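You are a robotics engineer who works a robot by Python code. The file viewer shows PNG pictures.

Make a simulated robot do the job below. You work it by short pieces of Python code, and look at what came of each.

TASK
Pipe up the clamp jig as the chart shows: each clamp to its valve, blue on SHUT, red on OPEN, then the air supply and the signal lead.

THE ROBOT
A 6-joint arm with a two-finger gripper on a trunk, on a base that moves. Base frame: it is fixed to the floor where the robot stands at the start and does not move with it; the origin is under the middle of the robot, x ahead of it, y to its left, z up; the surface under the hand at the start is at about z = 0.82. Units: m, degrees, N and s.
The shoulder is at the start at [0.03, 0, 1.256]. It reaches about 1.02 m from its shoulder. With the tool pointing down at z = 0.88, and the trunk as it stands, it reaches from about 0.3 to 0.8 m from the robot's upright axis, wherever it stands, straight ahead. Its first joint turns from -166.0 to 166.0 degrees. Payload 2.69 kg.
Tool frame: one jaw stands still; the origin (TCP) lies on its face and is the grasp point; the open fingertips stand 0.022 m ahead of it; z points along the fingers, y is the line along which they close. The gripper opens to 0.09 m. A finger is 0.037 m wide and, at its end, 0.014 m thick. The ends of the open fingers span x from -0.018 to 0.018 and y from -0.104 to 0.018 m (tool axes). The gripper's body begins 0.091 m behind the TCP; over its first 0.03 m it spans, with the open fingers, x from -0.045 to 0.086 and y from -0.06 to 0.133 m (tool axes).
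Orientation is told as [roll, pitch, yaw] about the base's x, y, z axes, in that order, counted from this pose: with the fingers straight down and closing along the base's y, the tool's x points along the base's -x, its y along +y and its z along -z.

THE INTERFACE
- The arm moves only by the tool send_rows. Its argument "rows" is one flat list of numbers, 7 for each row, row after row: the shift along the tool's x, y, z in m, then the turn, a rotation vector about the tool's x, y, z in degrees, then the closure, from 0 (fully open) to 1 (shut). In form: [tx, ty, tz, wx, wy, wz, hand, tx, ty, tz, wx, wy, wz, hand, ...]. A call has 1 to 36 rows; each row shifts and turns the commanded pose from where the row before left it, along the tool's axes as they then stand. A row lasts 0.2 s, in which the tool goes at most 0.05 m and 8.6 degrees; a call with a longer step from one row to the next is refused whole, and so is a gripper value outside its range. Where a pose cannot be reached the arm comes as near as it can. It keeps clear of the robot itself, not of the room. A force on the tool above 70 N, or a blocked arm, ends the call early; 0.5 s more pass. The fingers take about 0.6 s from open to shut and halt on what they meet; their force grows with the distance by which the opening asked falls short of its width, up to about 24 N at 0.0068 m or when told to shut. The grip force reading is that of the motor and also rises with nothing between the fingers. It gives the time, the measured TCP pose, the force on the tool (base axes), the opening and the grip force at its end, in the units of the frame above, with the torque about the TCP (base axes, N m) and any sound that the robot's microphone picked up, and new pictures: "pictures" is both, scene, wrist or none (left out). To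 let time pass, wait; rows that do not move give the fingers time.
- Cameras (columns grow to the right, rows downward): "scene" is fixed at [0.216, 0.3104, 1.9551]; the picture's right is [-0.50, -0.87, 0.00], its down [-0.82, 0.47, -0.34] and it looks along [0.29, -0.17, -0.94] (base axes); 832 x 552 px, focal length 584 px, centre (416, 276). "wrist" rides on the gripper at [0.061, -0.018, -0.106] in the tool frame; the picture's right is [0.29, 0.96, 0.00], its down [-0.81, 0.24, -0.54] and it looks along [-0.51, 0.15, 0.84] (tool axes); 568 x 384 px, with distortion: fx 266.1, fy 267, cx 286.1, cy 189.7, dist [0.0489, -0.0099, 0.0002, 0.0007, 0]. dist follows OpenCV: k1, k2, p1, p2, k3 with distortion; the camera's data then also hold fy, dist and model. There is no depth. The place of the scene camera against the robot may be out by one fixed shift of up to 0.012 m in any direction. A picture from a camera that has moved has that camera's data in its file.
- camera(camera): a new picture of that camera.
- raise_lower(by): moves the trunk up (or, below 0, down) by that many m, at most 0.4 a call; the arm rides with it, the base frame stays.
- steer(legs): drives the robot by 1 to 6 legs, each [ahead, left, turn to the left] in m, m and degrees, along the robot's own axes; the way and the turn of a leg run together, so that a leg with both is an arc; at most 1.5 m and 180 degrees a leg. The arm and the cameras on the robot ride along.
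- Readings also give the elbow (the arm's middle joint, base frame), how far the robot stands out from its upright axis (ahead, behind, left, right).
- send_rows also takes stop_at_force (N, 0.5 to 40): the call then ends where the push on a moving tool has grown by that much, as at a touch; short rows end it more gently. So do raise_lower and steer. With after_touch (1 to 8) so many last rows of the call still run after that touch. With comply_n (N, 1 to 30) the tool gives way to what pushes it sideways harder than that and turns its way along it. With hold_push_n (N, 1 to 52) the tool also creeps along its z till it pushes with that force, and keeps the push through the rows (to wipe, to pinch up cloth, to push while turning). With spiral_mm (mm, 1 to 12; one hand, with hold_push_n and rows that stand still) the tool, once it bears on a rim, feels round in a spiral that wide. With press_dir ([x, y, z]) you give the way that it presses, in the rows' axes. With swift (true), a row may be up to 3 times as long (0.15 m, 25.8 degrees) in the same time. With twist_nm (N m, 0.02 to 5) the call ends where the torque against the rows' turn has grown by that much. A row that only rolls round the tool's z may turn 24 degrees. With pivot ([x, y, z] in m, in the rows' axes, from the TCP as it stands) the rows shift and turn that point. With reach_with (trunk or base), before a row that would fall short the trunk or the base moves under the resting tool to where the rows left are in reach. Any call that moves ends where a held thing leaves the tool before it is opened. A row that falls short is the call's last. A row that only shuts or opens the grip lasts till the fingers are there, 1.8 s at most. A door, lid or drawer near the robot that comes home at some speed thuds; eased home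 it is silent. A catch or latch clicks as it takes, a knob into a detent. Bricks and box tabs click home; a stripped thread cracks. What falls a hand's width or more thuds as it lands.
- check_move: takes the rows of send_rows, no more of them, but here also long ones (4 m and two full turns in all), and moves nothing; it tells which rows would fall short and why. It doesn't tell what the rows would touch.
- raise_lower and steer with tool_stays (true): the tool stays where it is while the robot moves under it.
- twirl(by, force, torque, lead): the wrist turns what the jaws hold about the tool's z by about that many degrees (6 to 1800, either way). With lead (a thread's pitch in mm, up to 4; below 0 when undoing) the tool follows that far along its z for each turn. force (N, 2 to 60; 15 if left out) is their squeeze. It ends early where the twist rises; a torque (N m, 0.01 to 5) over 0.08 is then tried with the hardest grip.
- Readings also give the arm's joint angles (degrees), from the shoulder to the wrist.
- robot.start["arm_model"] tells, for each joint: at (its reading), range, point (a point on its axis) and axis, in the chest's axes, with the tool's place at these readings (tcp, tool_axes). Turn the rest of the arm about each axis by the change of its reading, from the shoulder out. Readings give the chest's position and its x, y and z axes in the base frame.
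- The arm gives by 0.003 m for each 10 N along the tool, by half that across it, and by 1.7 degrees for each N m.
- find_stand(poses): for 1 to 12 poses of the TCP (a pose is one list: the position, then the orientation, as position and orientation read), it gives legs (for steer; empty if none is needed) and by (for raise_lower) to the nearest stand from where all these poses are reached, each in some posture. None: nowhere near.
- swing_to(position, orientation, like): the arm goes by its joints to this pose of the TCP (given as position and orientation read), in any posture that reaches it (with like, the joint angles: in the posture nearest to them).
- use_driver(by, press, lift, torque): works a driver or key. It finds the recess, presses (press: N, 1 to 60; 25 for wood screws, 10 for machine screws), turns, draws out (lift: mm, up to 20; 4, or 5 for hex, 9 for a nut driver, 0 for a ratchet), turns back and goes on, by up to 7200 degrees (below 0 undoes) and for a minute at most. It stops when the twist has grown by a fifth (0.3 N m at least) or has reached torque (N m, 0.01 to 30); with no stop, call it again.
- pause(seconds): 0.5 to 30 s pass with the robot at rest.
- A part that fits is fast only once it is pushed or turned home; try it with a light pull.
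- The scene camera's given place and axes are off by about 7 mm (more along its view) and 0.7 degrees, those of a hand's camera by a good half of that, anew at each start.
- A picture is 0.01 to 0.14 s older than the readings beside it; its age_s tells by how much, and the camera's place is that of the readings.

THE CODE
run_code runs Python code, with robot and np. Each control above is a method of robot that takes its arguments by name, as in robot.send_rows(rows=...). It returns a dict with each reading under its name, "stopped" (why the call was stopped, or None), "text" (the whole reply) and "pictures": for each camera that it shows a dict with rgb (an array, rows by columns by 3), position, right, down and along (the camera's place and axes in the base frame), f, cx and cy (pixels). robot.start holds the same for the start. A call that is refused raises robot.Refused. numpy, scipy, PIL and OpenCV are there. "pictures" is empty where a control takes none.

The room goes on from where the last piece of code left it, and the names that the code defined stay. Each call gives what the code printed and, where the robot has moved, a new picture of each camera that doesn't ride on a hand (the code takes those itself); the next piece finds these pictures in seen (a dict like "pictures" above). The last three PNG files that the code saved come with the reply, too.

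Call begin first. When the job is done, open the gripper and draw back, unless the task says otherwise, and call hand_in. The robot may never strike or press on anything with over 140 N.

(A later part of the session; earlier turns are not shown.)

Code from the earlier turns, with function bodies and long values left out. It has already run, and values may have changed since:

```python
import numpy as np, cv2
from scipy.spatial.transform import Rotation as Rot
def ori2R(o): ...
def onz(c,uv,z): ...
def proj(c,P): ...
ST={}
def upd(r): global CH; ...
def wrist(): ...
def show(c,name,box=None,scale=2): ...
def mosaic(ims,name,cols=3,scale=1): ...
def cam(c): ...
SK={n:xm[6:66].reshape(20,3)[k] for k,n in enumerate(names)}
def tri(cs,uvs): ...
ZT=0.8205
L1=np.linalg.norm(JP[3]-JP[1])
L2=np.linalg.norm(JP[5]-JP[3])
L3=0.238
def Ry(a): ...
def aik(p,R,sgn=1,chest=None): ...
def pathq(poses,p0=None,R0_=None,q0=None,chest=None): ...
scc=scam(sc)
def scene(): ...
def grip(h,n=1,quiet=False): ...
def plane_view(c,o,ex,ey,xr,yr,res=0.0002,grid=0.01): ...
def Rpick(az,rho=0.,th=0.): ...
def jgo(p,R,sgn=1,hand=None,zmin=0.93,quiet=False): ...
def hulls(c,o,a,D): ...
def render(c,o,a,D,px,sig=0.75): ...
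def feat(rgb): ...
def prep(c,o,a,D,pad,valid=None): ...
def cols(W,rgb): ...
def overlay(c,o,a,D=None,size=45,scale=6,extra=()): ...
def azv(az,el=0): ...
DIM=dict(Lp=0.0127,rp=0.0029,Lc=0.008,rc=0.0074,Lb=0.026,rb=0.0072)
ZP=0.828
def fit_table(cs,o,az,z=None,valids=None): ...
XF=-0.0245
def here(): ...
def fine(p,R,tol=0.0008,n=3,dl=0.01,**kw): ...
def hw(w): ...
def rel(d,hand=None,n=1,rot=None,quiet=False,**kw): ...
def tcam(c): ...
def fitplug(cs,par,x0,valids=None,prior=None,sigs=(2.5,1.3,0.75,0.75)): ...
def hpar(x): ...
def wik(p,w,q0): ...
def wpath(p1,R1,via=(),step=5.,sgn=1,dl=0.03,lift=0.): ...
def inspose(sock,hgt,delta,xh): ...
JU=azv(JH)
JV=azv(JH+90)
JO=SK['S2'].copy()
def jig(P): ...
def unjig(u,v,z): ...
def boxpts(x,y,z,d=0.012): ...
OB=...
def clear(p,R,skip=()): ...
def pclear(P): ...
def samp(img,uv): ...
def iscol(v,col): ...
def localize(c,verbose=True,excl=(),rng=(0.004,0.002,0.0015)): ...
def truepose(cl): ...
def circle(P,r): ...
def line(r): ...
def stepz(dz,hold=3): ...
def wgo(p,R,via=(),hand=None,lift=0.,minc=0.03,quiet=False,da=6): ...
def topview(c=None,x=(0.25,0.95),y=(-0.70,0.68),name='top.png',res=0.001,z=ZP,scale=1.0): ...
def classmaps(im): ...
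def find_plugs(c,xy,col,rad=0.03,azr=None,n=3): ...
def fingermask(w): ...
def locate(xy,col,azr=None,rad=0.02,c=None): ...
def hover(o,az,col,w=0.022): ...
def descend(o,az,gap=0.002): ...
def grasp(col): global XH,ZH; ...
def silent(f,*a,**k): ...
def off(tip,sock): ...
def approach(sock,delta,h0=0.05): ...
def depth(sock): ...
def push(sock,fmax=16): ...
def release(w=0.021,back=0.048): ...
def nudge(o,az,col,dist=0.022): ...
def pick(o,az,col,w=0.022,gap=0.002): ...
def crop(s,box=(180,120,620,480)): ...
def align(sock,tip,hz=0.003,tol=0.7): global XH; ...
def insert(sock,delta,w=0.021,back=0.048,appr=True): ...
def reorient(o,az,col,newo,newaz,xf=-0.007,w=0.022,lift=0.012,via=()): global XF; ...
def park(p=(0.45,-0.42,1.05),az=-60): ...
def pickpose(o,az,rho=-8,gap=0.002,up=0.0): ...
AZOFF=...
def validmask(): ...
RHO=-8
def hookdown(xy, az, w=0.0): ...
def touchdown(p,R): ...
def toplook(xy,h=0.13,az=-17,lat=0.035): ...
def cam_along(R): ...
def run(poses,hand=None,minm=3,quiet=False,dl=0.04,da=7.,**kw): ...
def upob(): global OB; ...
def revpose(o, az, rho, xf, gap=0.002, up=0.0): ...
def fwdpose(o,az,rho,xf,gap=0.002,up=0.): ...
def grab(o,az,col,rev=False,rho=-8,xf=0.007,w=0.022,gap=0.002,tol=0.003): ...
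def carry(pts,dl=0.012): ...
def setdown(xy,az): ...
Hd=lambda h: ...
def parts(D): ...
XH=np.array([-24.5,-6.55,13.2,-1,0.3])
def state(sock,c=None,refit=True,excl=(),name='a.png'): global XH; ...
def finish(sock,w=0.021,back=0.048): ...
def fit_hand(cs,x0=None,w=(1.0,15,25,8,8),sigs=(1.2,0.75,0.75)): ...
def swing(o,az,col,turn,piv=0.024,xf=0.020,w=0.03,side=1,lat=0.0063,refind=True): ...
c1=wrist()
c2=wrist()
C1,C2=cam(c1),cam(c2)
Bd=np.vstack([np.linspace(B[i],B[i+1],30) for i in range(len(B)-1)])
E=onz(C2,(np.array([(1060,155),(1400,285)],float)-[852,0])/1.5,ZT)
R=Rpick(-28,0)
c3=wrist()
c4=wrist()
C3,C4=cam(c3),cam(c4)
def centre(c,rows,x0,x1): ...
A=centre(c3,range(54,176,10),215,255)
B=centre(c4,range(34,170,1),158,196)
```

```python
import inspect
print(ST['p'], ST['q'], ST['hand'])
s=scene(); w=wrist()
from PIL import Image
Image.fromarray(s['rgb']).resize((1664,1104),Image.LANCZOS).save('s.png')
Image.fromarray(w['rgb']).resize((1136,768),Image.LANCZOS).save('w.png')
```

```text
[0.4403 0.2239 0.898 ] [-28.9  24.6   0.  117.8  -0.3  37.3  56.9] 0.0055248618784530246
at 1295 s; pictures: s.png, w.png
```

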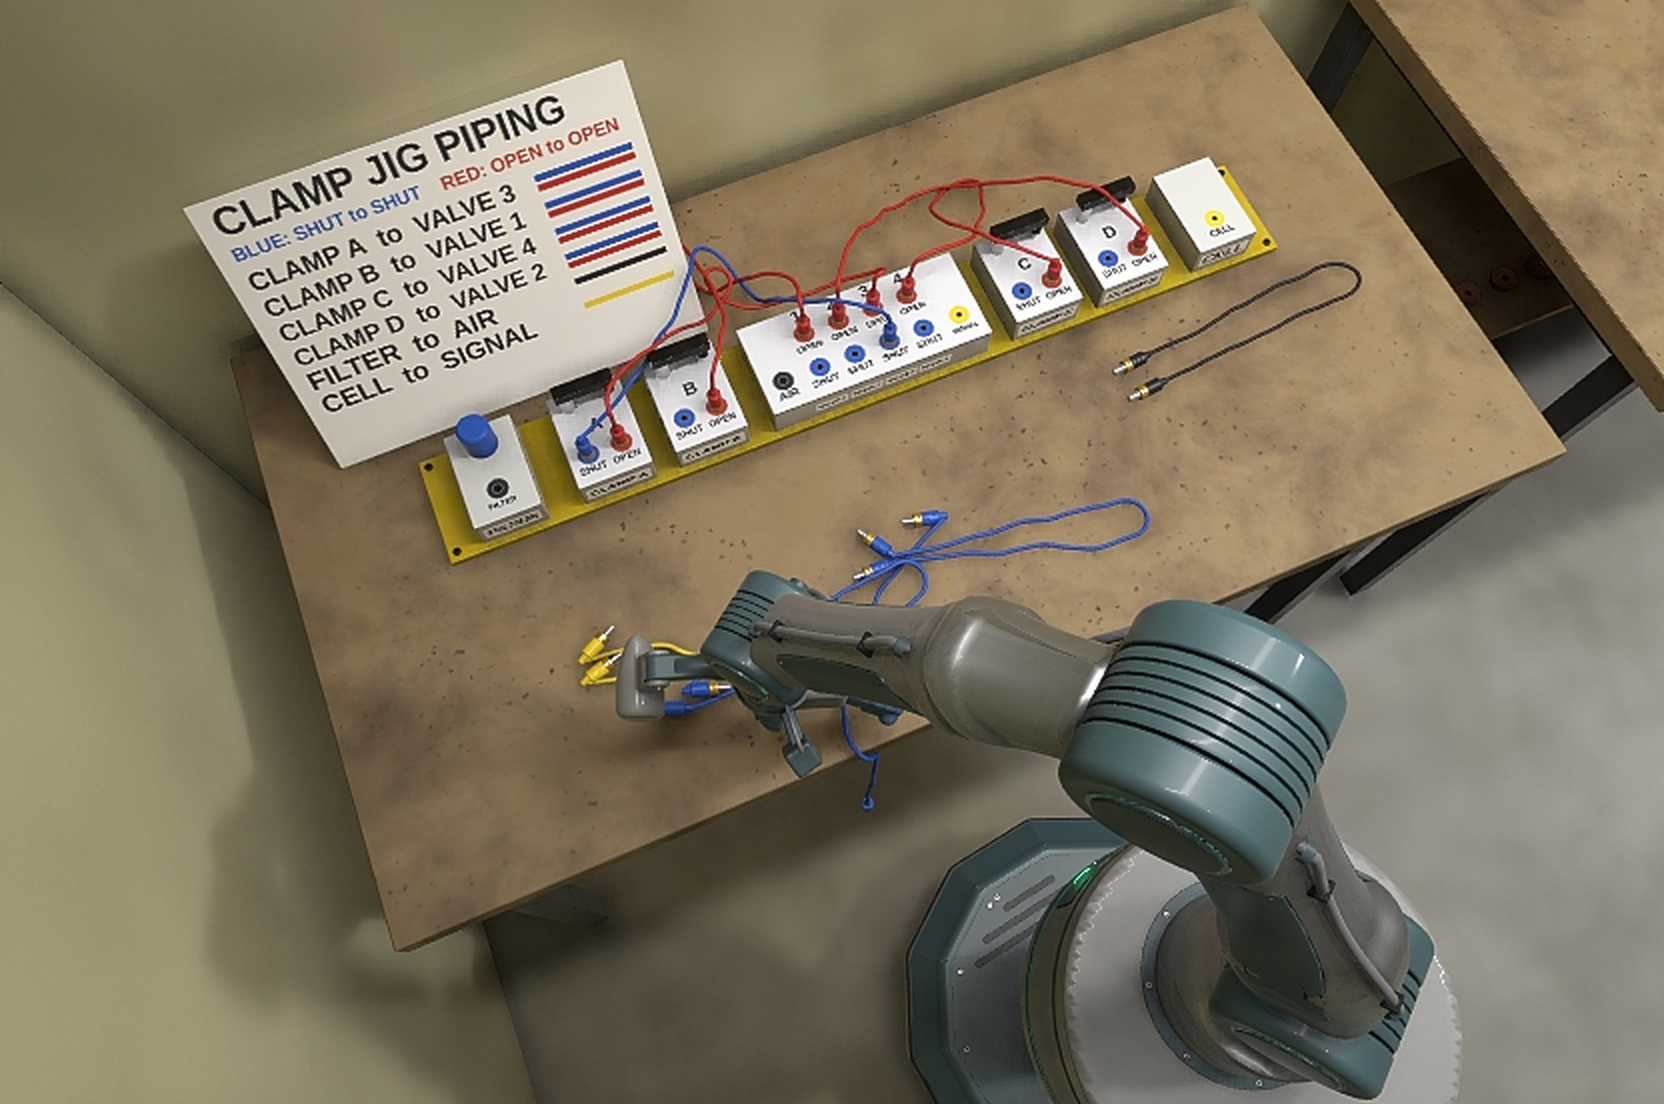

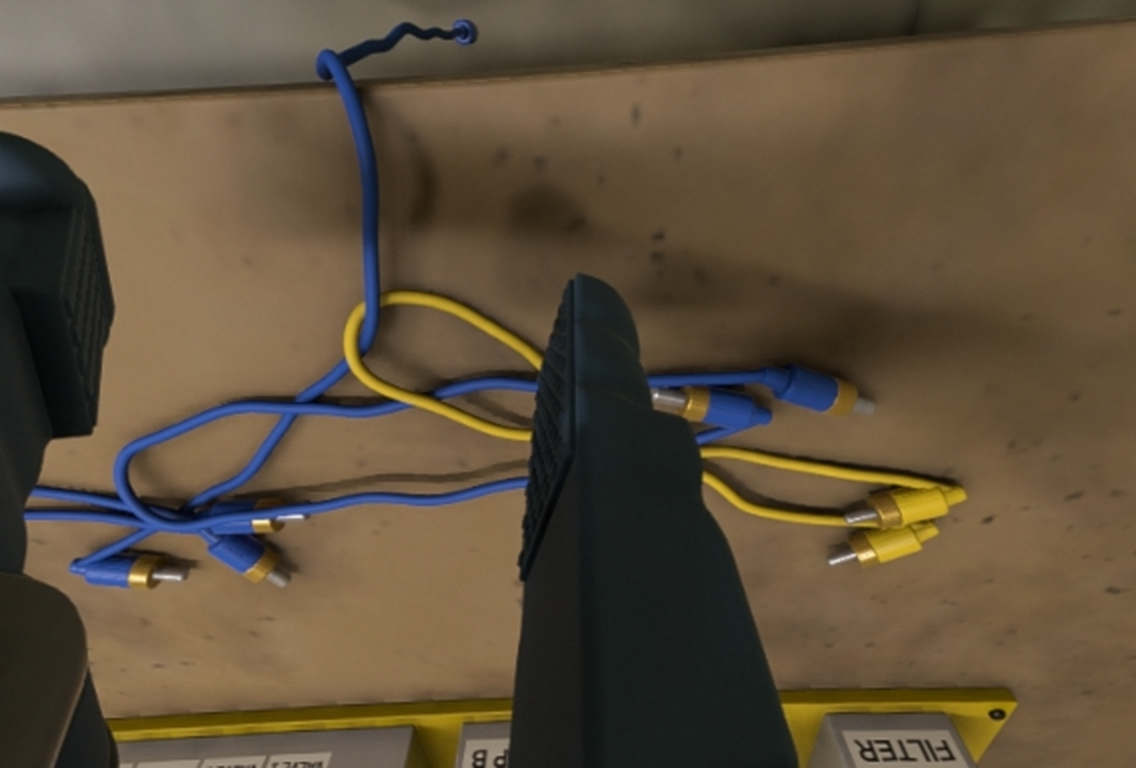

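```python
import dis
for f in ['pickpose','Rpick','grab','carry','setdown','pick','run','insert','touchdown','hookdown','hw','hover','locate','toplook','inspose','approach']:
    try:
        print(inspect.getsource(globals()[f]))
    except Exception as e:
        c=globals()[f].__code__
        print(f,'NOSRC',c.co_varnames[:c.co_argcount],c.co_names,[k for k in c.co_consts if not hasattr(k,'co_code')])
print(XF,XH,RHO,AZOFF,DIM)
print(Rpick(0,0), Rpick(0,-10), Hd(0))
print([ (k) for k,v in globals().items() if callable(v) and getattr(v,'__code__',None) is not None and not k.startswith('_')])
```

```text
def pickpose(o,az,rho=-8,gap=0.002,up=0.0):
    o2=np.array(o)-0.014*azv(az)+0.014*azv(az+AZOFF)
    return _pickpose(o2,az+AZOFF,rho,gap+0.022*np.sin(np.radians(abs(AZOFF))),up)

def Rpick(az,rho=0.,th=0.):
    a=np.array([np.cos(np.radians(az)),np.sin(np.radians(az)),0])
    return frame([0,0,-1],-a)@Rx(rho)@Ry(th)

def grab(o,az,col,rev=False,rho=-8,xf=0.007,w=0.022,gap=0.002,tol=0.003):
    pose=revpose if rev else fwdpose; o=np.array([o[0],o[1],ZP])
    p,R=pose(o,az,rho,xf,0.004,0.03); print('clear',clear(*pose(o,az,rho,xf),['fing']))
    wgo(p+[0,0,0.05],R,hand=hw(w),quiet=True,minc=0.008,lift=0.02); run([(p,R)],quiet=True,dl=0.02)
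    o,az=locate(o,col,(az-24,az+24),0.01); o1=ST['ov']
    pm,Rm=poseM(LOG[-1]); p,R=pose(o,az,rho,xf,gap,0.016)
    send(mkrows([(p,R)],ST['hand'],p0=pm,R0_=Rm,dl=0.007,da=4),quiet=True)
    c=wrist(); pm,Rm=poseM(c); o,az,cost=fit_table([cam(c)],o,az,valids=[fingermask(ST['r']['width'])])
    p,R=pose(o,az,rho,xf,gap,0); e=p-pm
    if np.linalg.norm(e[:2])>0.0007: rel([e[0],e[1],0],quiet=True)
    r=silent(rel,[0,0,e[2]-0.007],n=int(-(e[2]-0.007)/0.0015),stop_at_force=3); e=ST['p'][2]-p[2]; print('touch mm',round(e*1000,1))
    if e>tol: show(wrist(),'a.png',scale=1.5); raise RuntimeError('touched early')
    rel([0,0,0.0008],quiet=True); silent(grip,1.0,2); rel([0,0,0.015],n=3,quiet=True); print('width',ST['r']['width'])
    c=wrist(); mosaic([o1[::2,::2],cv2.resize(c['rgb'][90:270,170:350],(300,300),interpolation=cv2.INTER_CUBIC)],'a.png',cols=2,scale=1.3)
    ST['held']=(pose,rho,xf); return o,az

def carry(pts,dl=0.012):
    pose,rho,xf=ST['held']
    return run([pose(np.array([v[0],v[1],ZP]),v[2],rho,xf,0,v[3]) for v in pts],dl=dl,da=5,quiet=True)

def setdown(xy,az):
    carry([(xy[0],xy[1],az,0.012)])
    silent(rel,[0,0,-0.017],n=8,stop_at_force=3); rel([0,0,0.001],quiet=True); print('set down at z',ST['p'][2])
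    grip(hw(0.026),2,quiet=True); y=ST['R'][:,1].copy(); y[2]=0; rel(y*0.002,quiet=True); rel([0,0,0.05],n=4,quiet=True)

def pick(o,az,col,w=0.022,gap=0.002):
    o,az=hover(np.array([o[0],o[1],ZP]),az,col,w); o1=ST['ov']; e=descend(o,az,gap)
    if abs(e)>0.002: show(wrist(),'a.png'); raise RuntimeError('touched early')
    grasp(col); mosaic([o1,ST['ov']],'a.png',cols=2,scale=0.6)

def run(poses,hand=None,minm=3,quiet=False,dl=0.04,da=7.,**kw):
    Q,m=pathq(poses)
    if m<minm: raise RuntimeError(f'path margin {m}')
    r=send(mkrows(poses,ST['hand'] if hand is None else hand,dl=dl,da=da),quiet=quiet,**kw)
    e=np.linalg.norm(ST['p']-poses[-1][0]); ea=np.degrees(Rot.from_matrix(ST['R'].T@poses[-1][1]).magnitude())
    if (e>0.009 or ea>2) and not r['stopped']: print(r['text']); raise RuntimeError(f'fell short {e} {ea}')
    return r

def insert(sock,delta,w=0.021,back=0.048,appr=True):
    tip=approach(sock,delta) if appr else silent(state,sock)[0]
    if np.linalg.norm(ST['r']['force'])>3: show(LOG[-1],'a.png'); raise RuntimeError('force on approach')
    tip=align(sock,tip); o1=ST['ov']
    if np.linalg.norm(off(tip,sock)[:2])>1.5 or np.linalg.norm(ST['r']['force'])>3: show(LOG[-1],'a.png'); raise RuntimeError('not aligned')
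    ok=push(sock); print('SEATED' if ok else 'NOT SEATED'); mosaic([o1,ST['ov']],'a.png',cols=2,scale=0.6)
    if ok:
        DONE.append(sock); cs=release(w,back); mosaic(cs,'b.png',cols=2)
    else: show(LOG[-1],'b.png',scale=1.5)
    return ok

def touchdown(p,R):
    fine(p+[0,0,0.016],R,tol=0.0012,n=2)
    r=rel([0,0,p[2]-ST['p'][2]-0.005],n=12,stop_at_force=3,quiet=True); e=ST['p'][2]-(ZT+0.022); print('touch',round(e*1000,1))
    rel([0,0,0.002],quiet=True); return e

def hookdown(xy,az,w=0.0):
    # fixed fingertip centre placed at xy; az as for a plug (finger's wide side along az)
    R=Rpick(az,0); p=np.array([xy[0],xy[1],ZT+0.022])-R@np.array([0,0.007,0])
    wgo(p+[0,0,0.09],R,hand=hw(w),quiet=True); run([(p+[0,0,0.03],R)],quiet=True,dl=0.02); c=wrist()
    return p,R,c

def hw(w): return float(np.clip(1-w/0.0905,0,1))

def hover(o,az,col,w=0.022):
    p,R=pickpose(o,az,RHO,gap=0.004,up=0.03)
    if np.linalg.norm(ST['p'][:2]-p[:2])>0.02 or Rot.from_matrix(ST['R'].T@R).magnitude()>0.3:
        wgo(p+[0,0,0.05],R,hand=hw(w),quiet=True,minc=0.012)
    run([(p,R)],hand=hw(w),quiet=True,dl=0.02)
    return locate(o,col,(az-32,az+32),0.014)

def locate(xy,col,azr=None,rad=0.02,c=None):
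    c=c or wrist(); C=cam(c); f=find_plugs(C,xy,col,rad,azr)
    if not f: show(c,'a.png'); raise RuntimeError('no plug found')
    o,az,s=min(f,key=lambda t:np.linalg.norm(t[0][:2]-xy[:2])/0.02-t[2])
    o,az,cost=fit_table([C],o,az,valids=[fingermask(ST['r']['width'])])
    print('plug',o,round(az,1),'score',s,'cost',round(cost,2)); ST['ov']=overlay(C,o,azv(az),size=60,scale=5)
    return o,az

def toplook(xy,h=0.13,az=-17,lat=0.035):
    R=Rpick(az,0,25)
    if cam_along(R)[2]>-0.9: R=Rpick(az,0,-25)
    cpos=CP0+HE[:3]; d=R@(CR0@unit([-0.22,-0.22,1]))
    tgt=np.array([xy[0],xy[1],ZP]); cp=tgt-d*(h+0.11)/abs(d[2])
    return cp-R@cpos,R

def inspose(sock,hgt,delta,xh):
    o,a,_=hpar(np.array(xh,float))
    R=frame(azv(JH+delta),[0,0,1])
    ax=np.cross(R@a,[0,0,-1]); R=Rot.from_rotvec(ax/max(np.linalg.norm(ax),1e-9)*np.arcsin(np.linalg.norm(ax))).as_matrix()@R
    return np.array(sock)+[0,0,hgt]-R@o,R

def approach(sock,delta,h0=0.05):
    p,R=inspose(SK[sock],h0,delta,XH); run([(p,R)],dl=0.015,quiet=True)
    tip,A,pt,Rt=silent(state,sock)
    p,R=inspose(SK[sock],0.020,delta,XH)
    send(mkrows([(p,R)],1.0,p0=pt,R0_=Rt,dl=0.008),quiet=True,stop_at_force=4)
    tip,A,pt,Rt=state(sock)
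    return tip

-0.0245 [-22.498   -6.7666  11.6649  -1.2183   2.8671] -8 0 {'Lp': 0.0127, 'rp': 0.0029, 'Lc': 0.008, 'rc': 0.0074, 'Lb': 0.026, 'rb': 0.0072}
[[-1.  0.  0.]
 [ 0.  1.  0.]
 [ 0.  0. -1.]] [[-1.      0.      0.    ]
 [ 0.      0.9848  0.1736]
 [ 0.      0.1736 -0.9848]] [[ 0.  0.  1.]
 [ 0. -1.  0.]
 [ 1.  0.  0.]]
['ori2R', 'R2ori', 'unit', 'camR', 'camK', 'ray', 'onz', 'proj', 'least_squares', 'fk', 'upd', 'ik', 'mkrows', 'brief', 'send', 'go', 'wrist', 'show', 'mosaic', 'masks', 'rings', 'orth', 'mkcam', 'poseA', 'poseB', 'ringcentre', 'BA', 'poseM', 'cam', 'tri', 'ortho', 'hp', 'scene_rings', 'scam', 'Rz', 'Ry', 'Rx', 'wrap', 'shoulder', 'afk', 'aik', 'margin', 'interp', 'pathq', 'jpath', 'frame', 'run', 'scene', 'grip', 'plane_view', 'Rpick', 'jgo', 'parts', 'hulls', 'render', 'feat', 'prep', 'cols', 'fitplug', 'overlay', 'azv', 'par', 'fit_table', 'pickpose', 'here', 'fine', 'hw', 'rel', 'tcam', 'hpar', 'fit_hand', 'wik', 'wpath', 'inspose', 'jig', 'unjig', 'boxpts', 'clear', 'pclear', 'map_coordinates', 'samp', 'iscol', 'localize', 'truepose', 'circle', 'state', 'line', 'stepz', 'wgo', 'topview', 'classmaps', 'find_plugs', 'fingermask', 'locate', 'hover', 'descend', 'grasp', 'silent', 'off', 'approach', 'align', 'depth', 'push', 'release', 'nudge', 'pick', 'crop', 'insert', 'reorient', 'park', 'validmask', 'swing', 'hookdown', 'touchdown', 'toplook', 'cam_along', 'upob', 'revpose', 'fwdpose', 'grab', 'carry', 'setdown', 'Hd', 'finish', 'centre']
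at 1295 s; pictures: none, as the robot has not moved
```

```python
print({k:jig(v).round(4) for k,v in SK.items()}); print(JO,JU,JV)
```

```text
{'F': array([-0.0003,  0.3949, -0.0001]), 'AS': array([-0.0003,  0.2977, -0.0001]), 'AO': array([-0.0003,  0.2617, -0.    ]), 'BS': array([-0.0002,  0.1927, -0.0001]), 'BO': array([-0.0002,  0.1568, -0.    ]), 'AIR': array([-0.0001,  0.0818,  0.    ]), 'S1': array([-0.  ,  0.04,  0.  ]), 'S2': array([0., 0., 0.]), 'S3': array([ 0.0001, -0.04  , -0.    ]), 'S4': array([ 0.0001, -0.08  , -0.0001]), 'O1': array([0.0438, 0.0399, 0.    ]), 'O2': array([ 0.0439, -0.    , -0.0001]), 'O3': array([ 0.0439, -0.04  , -0.    ]), 'O4': array([ 0.044 , -0.0799, -0.0001]), 'SIG': array([ 0.0002, -0.1218, -0.0001]), 'CS': array([ 0.0002, -0.1971, -0.0003]), 'CO': array([ 0.0002, -0.2331, -0.0004]), 'DS': array([ 0.0003, -0.3023, -0.0005]), 'DO': array([ 0.0004, -0.3383, -0.0005]), 'CELL': array([ 0.0004, -0.4354, -0.0004])}
[ 0.7365 -0.0333  0.8723] [ 0.991 -0.134  0.   ] [0.134 0.991 0.   ]
at 1295 s; pictures: none, as the robot has not moved
```

```python
run([(ST['p']+[0,0,0.06],ST['R'])],quiet=True)
p,R=toplook((0.54,0.02),h=0.09)
wgo(p,R,hand=hw(0.09),quiet=True)
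c=wrist(); show(c,'a.png',scale=2)
topview(cam(c),x=(0.42,0.66),y=(-0.14,0.18),res=0.0003,name='b.png')
print(find_plugs(cam(c),(0.55,0.02),'b',0.07,n=4))
```

```text
[(array([0.557 , 0.0025, 0.828 ]), 66.0, 1.59), (array([0.5668, 0.0522, 0.828 ]), 18.0, 1.5), (array([0.5332, 0.0788, 0.828 ]), 78.0, 1.43), (array([ 0.5654, -0.0066,  0.828 ]), 24.0, 0.96)]
at 1299 s; pictures: scene, a.png, b.png
```

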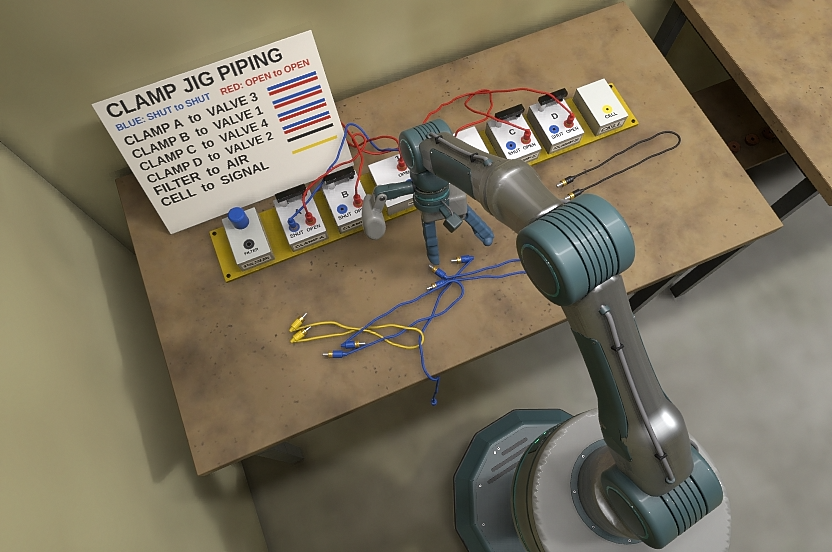

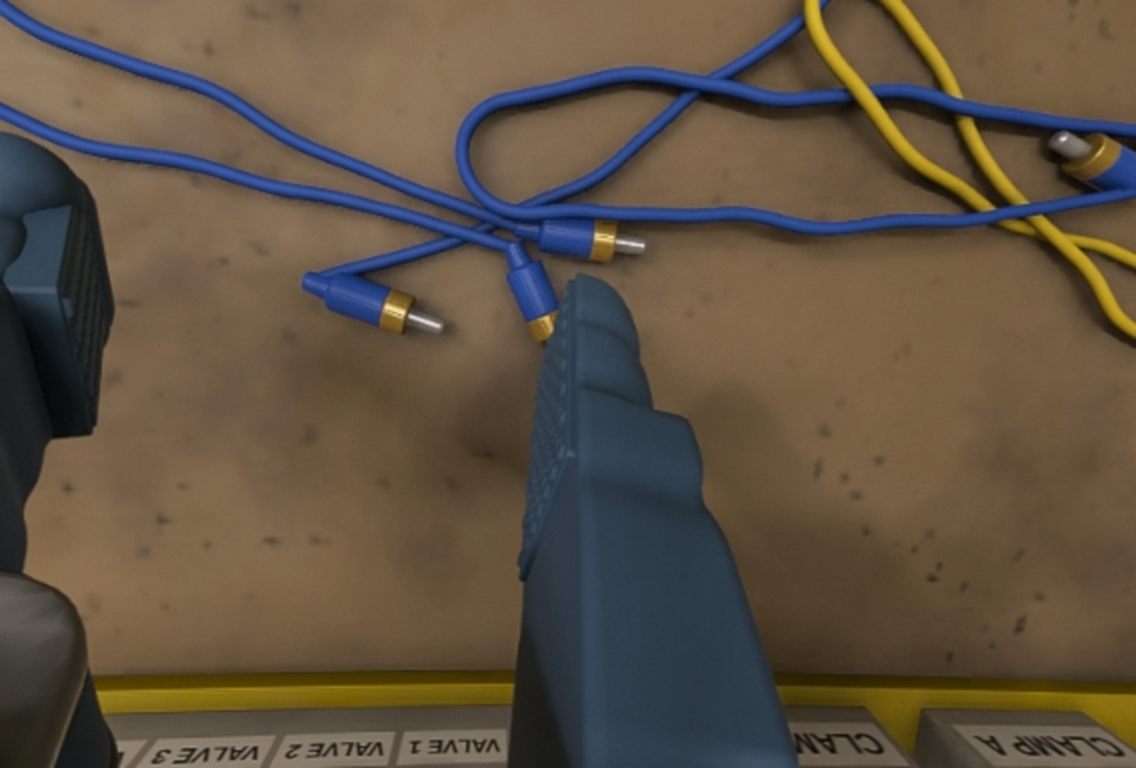

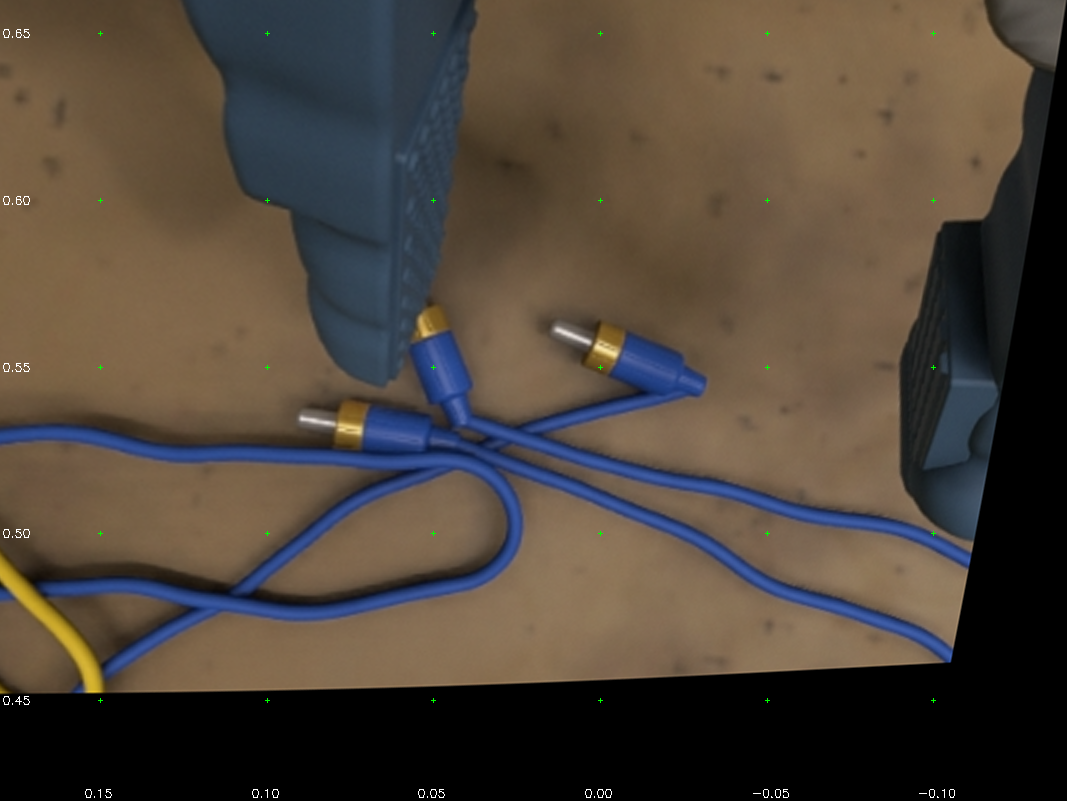

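```python
s=scene(); topview(s,x=(0.28,0.75),y=(-0.65,0.5),res=0.0008,name='b.png')
o,az=locate(np.array([0.557,0.0025]),'b',(50,85),0.01,c=c)
for (x,y,a) in [(o[0],o[1],az),(0.57,-0.1,30),(0.58,-0.2,0),(0.58,-0.24,-10)]:
    p,R=revpose(np.array([x,y,ZP]),a,-2,0.0,0,0.015); print(aik(p,R).round(0),clear(p,R,['fing']))
```

```text
plug [0.5573 0.0028 0.828 ] 67.6 score 1.59 cost 0.14
[ -1.  34.   0. 108.  -1.  36. 114.] (np.float64(0.0507), ('side', 13))
[ 10.  36.   0. 103.  -2.  39. 142.] (np.float64(0.066), ('side', 0))
[ 20.  40.   0.  96.  -3.  43. 162.] (np.float64(0.0751), ('hcam', 6))
[ 23.  42.   0.  92.  -3.  45. 168.] (np.float64(0.055), ('hcam', 6))
at 1299 s; pictures: b.png
```

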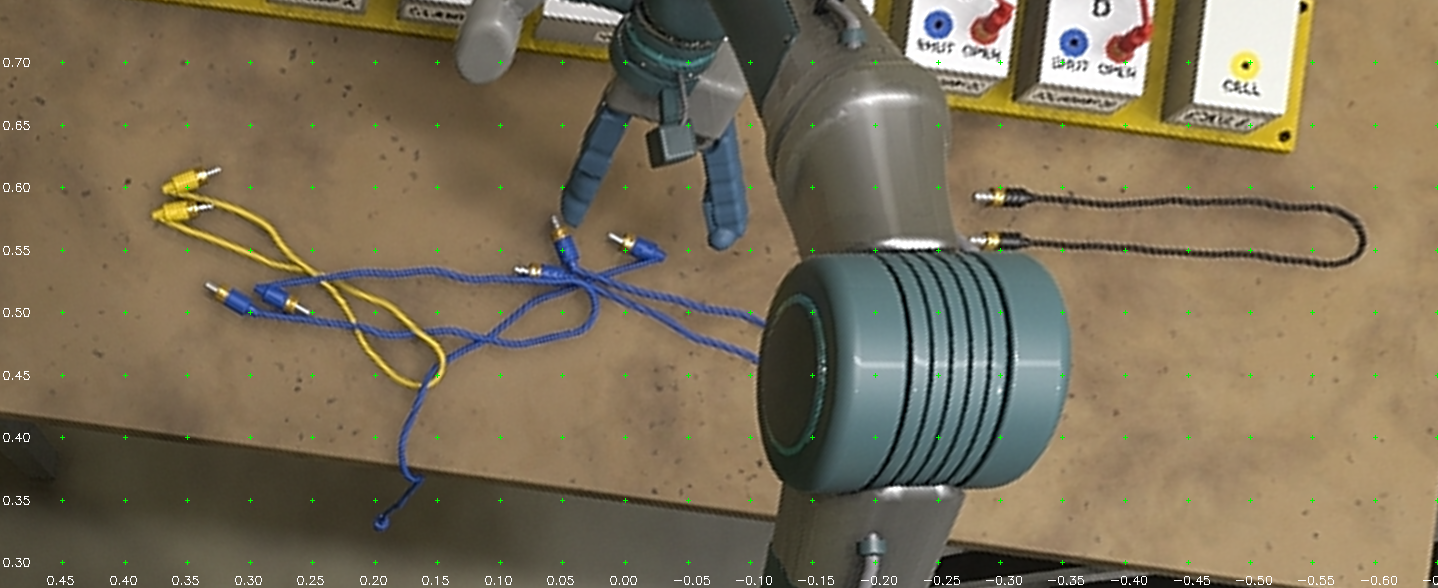

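```python
o,az=grab(o,az,'b',rev=True,rho=-2,xf=0.001,w=0.022)
carry([(0.575,-0.03,50,0.012),(0.595,-0.10,30,0.012)],dl=0.008)
print(ST['r']['force'],ST['r']['width'])
s=scene(); topview(s,x=(0.28,0.75),y=(-0.45,0.5),res=0.0008,name='b.png')
```

```text
clear (np.float64(0.0443), ('side', 13))
plug [0.5572 0.0022 0.828 ] 67.4 score 1.54 cost 0.18
touch mm -0.9
width 0.0107
[-0.7, 0.4, -0.3] 0.0107
at 1316 s; pictures: scene, a.png, b.png
```

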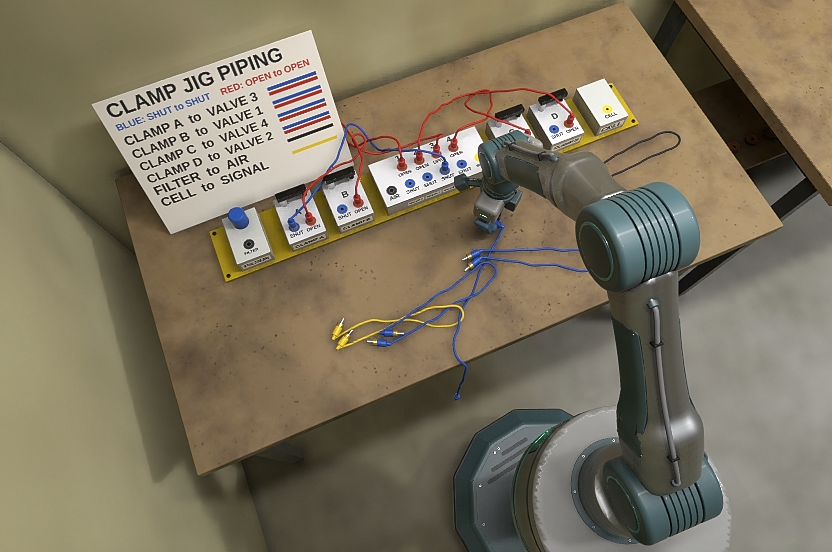

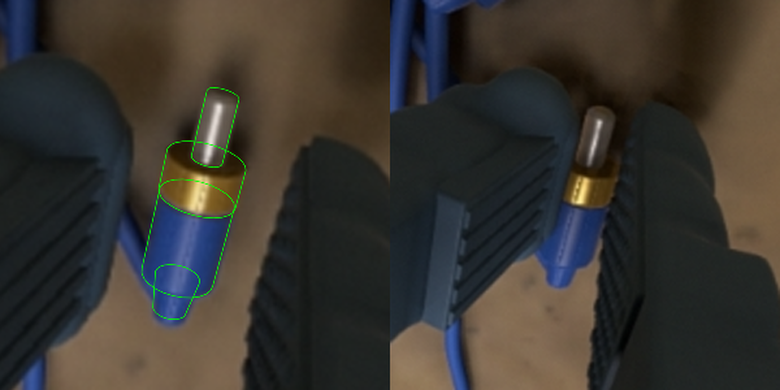

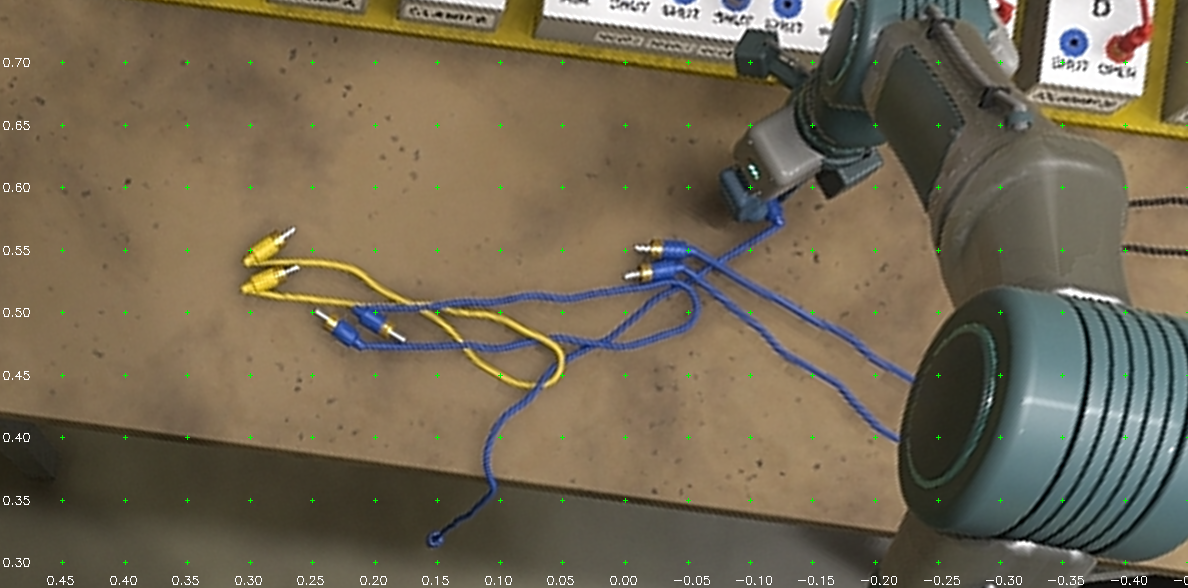

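```python
print(L1,L2,L3)
carry([(0.60,-0.085,35,0.06),(0.61,-0.04,45,0.13)],dl=0.008)
s1=scene()
carry([(0.62,0.0,55,0.20),(0.62,0.03,60,0.27)],dl=0.008)
print(ST['r']['force'],ST['r']['width'])
s=scene(); mosaic([crop(s1,(280,120,660,450)),crop(s,(280,120,660,450))],'b.png',cols=2,scale=2)
```

```text
0.4075729627931667 0.3765201986613733 0.238
[-0.5, 0.2, -0.6] 0.0104
at 1326 s; pictures: scene, b.png
```

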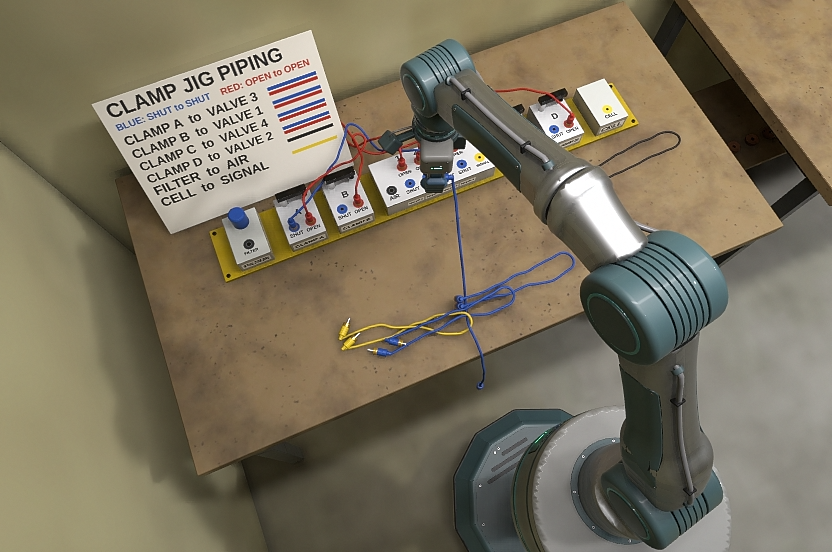

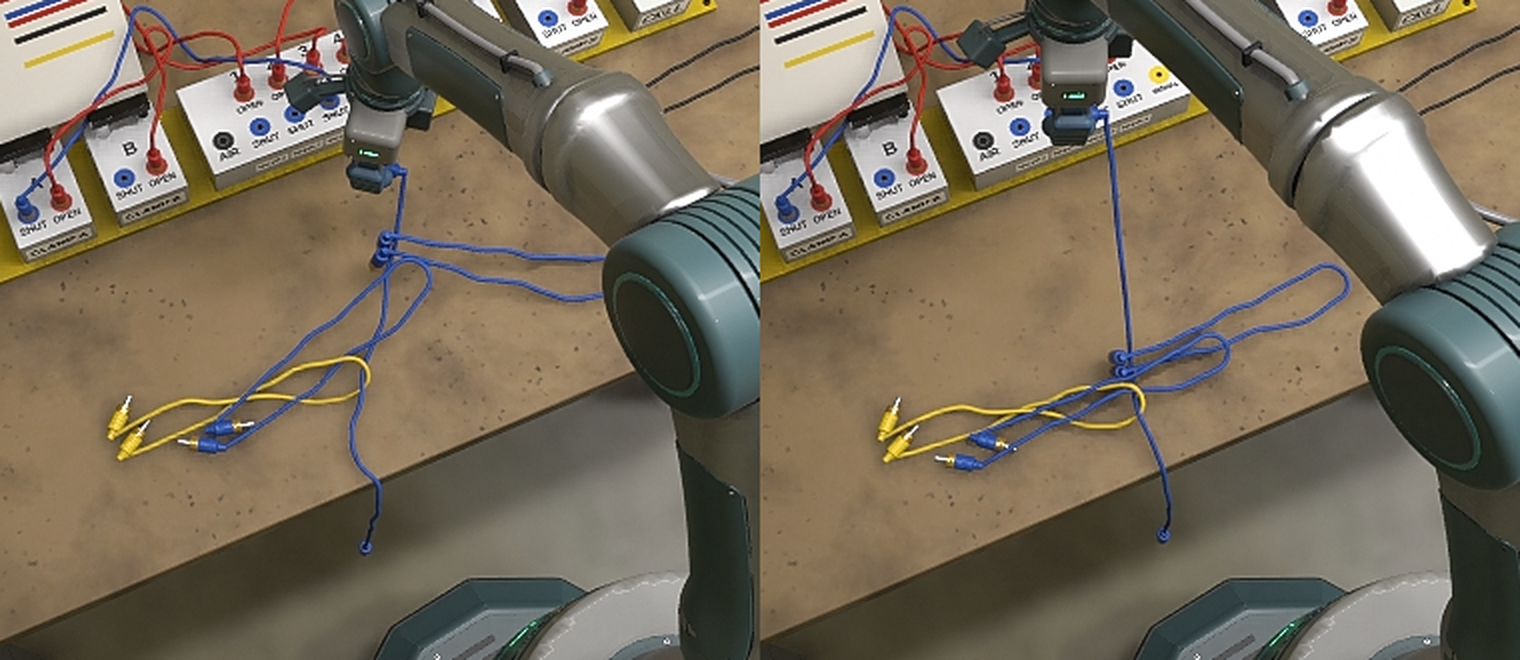

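```python
for z in (0.65,0.7,0.75,0.8): print(z,onz(s,np.array([481.,386.]),z))
print(onz(s,np.array([476.,341.]),0.822), onz(s,np.array([462.,304.]),0.86))
R0=ST['R'].copy(); print(ST['p'],ST['q'])
P=[(np.array([0.70,0.0,1.11]),Ry(-18)@R0),(np.array([0.77,-0.02,1.12]),Ry(-32)@R0),(np.array([0.83,-0.03,1.13]),Ry(-48)@R0)]
for p,R in P: print(aik(p,R).round(0),clear(p,R),R[:,2].round(2))
print(pathq(P)[1]); print(OB[:16])
run(P[:1],dl=0.008,da=2,quiet=True); s1=scene()
show(crop(s1,(280,120,660,450)),'b.png',scale=3)
```

```text
0.65 [0.3259 0.0689 0.65  ]
0.7 [0.3215 0.0779 0.7   ]
0.75 [0.3171 0.0869 0.75  ]
0.8 [0.3128 0.0959 0.8   ]
[0.3912 0.0597 0.822 ] [0.4622 0.0512 0.86  ]
[0.6254 0.0244 1.1143] [ -2.8  25.7   0.   78.2  -1.1  74.3 123.2]
[ -1.  26.   0.  79.  -1.  54. 121.] (np.float64(0.1285), ('side', 3)) [ 0.34 -0.02 -0.94]
[  1.  30.   0.  77.  -0.  40. 119.] (np.float64(0.0983), ('fing', 3)) [ 0.55 -0.02 -0.83]
[  2.  32.   0.  78.   2.  20. 117.] (np.float64(0.0693), ('fing', 3)) [ 0.76 -0.02 -0.65]
15.380626307824699
[(-0.026, 0.075, -0.47, 0.43, 0.0), (0.045, 0.09, 0.15, 0.43, 0.05), (0.045, 0.09, -0.37, -0.17, 0.045), (0.1, 0.3, 0.12, 0.58, 0.33), (-0.037, 0.095, -0.5, 0.46, -0.04), (np.float64(0.035973635826691476), np.float64(0.051973635826691476), np.float64(-0.08794603925805136), np.float64(-0.07194603925805138), 0.036), (np.float64(-0.007761803825472269), np.float64(0.00823819617452773), np.float64(-0.24113299665396074), np.float64(-0.22513299665396072), 0.036), (np.float64(0.035948050512473226), np.float64(0.051948050512473226), np.float64(-0.04802489888907285), np.float64(-0.03202489888907285), 0.036), (np.float64(-0.008308273676854914), np.float64(0.0076917263231450865), np.float64(0.25366218087320797), np.float64(0.269662180873208), 0.036), (np.float64(0.035942772779564244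), np.float64(0.051942772779564245), np.float64(-0.008014071426896002), np.float64(0.007985928573103998), 0.036), (np.float64(-0.007647360899040952), np.float64(0.008352639100959049), np.float64(-0.3463223626122757), np.float64(-0.3303223626122757), 0.036), (np.float64(0.03584700741794453), np.float64(0.051847007417944534), np.float64(0.031944292953066465), np.float64(0.047944292953066465), 0.036), (np.float64(-0.008240279446709738), np.float64(0.007759720553290262), np.float64(0.14879152855976233), np.float64(0.16479152855976234), 0.036), (np.float64(-0.007907318747230045), np.float64(0.008092681252769955), np.float64(-0.0480362392537117), np.float64(-0.0320362392537117), 0.036), (np.float64(-0.008282864427851826), np.float64(0.007717135572148175), np.float64(0.28974811124835637), np.float64(0.3057481112483564), 0.036)]
clock: 1330.9
position: [0.7006, 0.001, 1.1102]
orientation: [17.9, 9.0, -118.8]
force: [-0.8, 0.4, -0.3]
wrist_torque: [0.01, 0.02, -0.03]
width: 0.0104
gripper_force: 24.0
joint angles: [-0.5, 26.2, 0.0, 80.2, -1.4, 53.5, 121.3]
elbow: [0.2443, 0.0032, 1.4031]
joints allow a turn about the tool's z of: [50.0, -290.0]
trunk travel left (down, up): [-0.126, 0.414]
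robot x, y, heading: [-0.0022, -0.0021, 0.0]
stands out: [0.801, 0.27, 0.27, 0.27]
chest position: [0.0035, 0.0002, 1.0573]
chest axes: [[1.0, 0.0, -0.0032], [0.0, 1.0, -0.0001], [0.0032, 0.0001, 1.0]]
Traceback (most recent call last):
  File "code117", line 8, in <module>
    run(P[:1],dl=0.008,da=2,quiet=True); s1=scene()
    ~~~^^^^^^^^^^^^^^^^^^^^^^^^^^^^^^^^
  File "code78", line 7, in run
    if (e>0.009 or ea>2) and not r['stopped']: print(r['text']); raise RuntimeError(f'fell short {e} {ea}')
                                                                 ^^^^^^^^^^^^^^^^^^^^^^^^^^^^^^^^^^^^^^^^^^
RuntimeError: fell short 0.0011832159566199422 120.07193584279997
at 1331 s; pictures: scene
```

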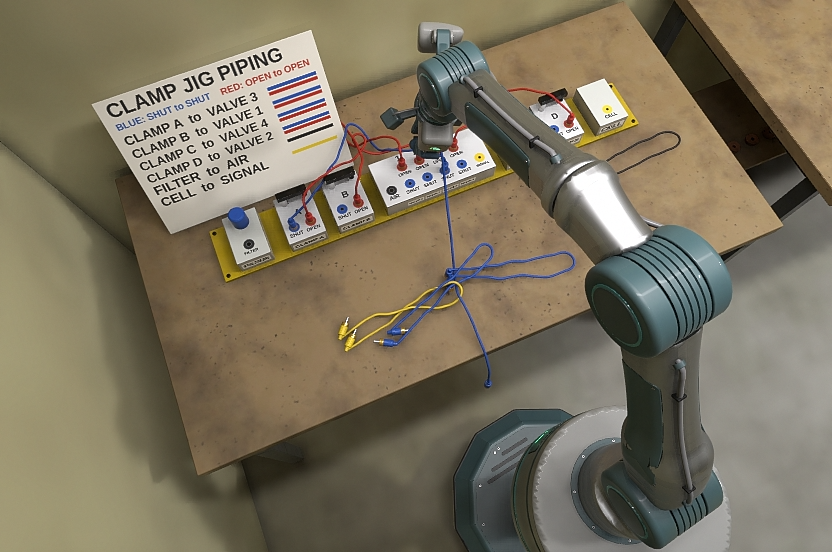

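```python
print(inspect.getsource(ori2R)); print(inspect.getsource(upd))
Rhold=R0.copy(); R0=np.diag([-1.,1.,-1.])
import types
used=set()
def names_of(co):
    out={i.argval for i in dis.get_instructions(co) if i.opname in('LOAD_GLOBAL',)}
    for k in co.co_consts:
        if hasattr(k,'co_code'): out|=names_of(k)
    return out
for k,v in list(globals().items()):
    if isinstance(v,types.FunctionType) and v.__globals__ is globals(): used|=names_of(v.__code__)
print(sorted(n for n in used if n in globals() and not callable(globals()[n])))
w=wrist(); print(ST['p'],ST['R'].round(2),np.degrees(Rot.from_matrix(ST['R'].T@P[0][1]).magnitude()))
s1=scene(); show(crop(s1,(280,120,660,450)),'b.png',scale=3); show(w,'a.png',scale=2)
```

```text
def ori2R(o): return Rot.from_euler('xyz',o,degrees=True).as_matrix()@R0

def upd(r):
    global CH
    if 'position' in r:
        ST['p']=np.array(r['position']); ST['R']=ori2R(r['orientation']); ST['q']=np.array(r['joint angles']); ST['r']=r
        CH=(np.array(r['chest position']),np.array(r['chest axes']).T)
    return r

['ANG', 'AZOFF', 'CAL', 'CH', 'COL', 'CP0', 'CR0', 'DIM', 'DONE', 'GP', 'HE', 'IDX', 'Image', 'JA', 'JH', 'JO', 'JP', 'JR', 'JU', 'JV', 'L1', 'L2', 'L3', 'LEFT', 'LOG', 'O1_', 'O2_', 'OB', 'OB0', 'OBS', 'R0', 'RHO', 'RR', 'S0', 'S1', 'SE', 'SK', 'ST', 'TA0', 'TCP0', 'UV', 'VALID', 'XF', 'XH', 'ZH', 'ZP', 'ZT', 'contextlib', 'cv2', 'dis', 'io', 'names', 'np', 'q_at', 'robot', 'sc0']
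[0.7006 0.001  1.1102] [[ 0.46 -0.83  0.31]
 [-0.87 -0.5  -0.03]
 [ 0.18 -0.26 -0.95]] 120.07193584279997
at 1334 s; pictures: b.png, a.png
```

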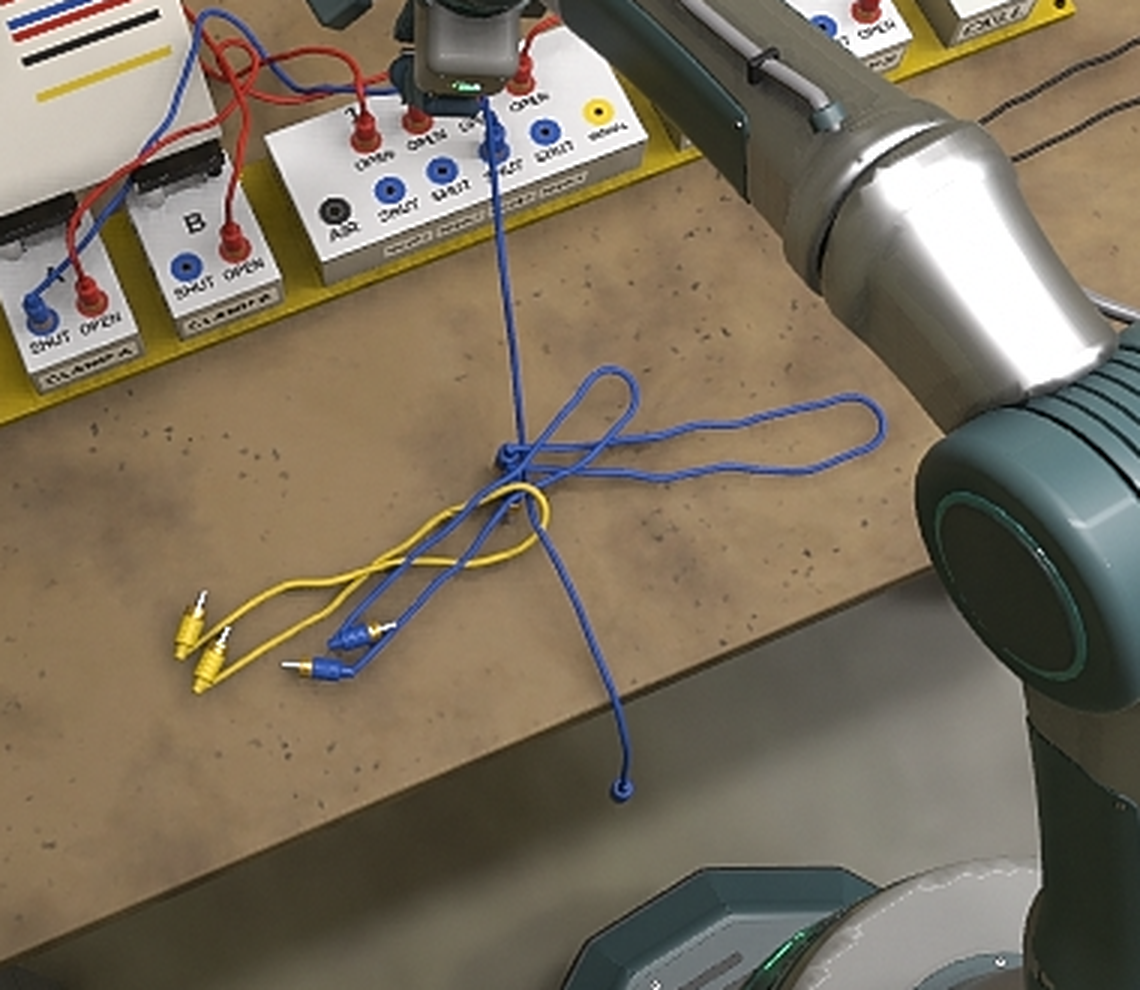

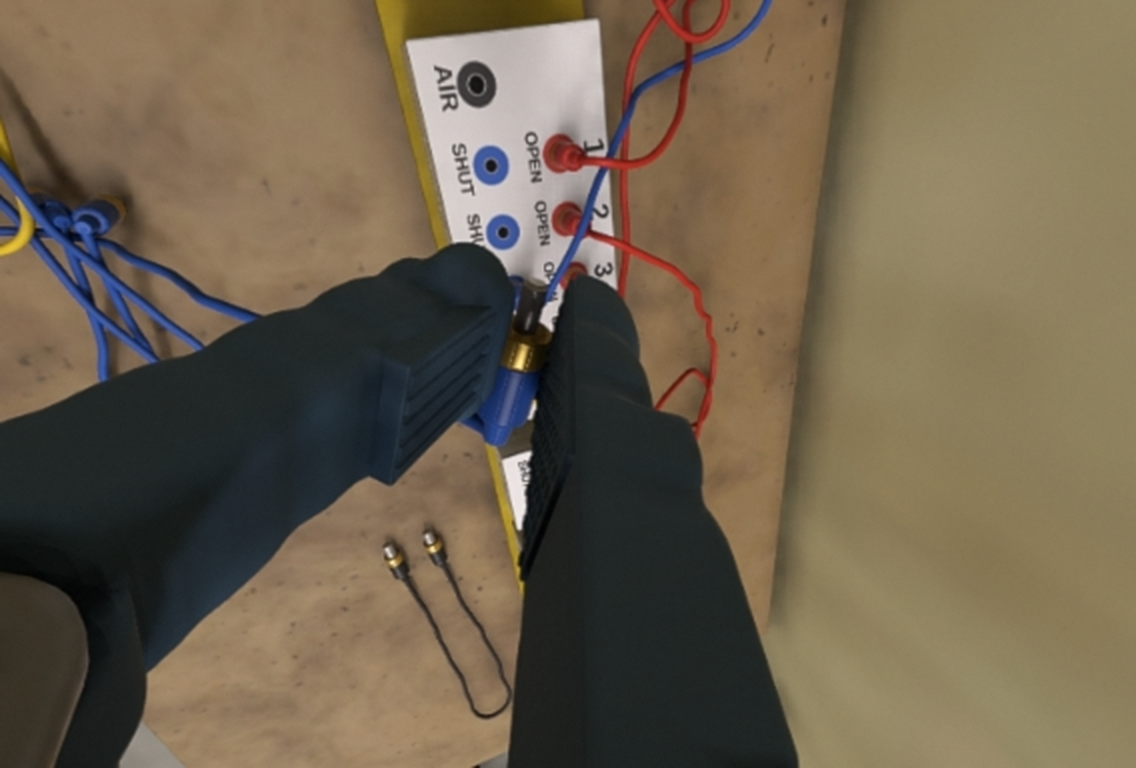

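```python
upd(ST['r']); print(np.degrees(Rot.from_matrix(ST['R'].T@P[0][1]).magnitude()))
run(P[1:2],dl=0.008,da=2,quiet=True); s1=scene(); print(ST['r']['force'],ST['r']['width'])
run(P[2:3],dl=0.008,da=2,quiet=True); s2=scene(); print(ST['r']['force'],ST['r']['width'])
mosaic([crop(s1,(280,120,660,450)),crop(s2,(280,120,660,450))],'b.png',cols=2,scale=2); show(wrist(),'a.png',scale=2)
```

```text
0.3080795707933332
[0.4, -0.2, -0.8] 0.0104
[0.0, 0.3, -0.5] 0.0104
at 1340 s; pictures: scene, b.png, a.png
```

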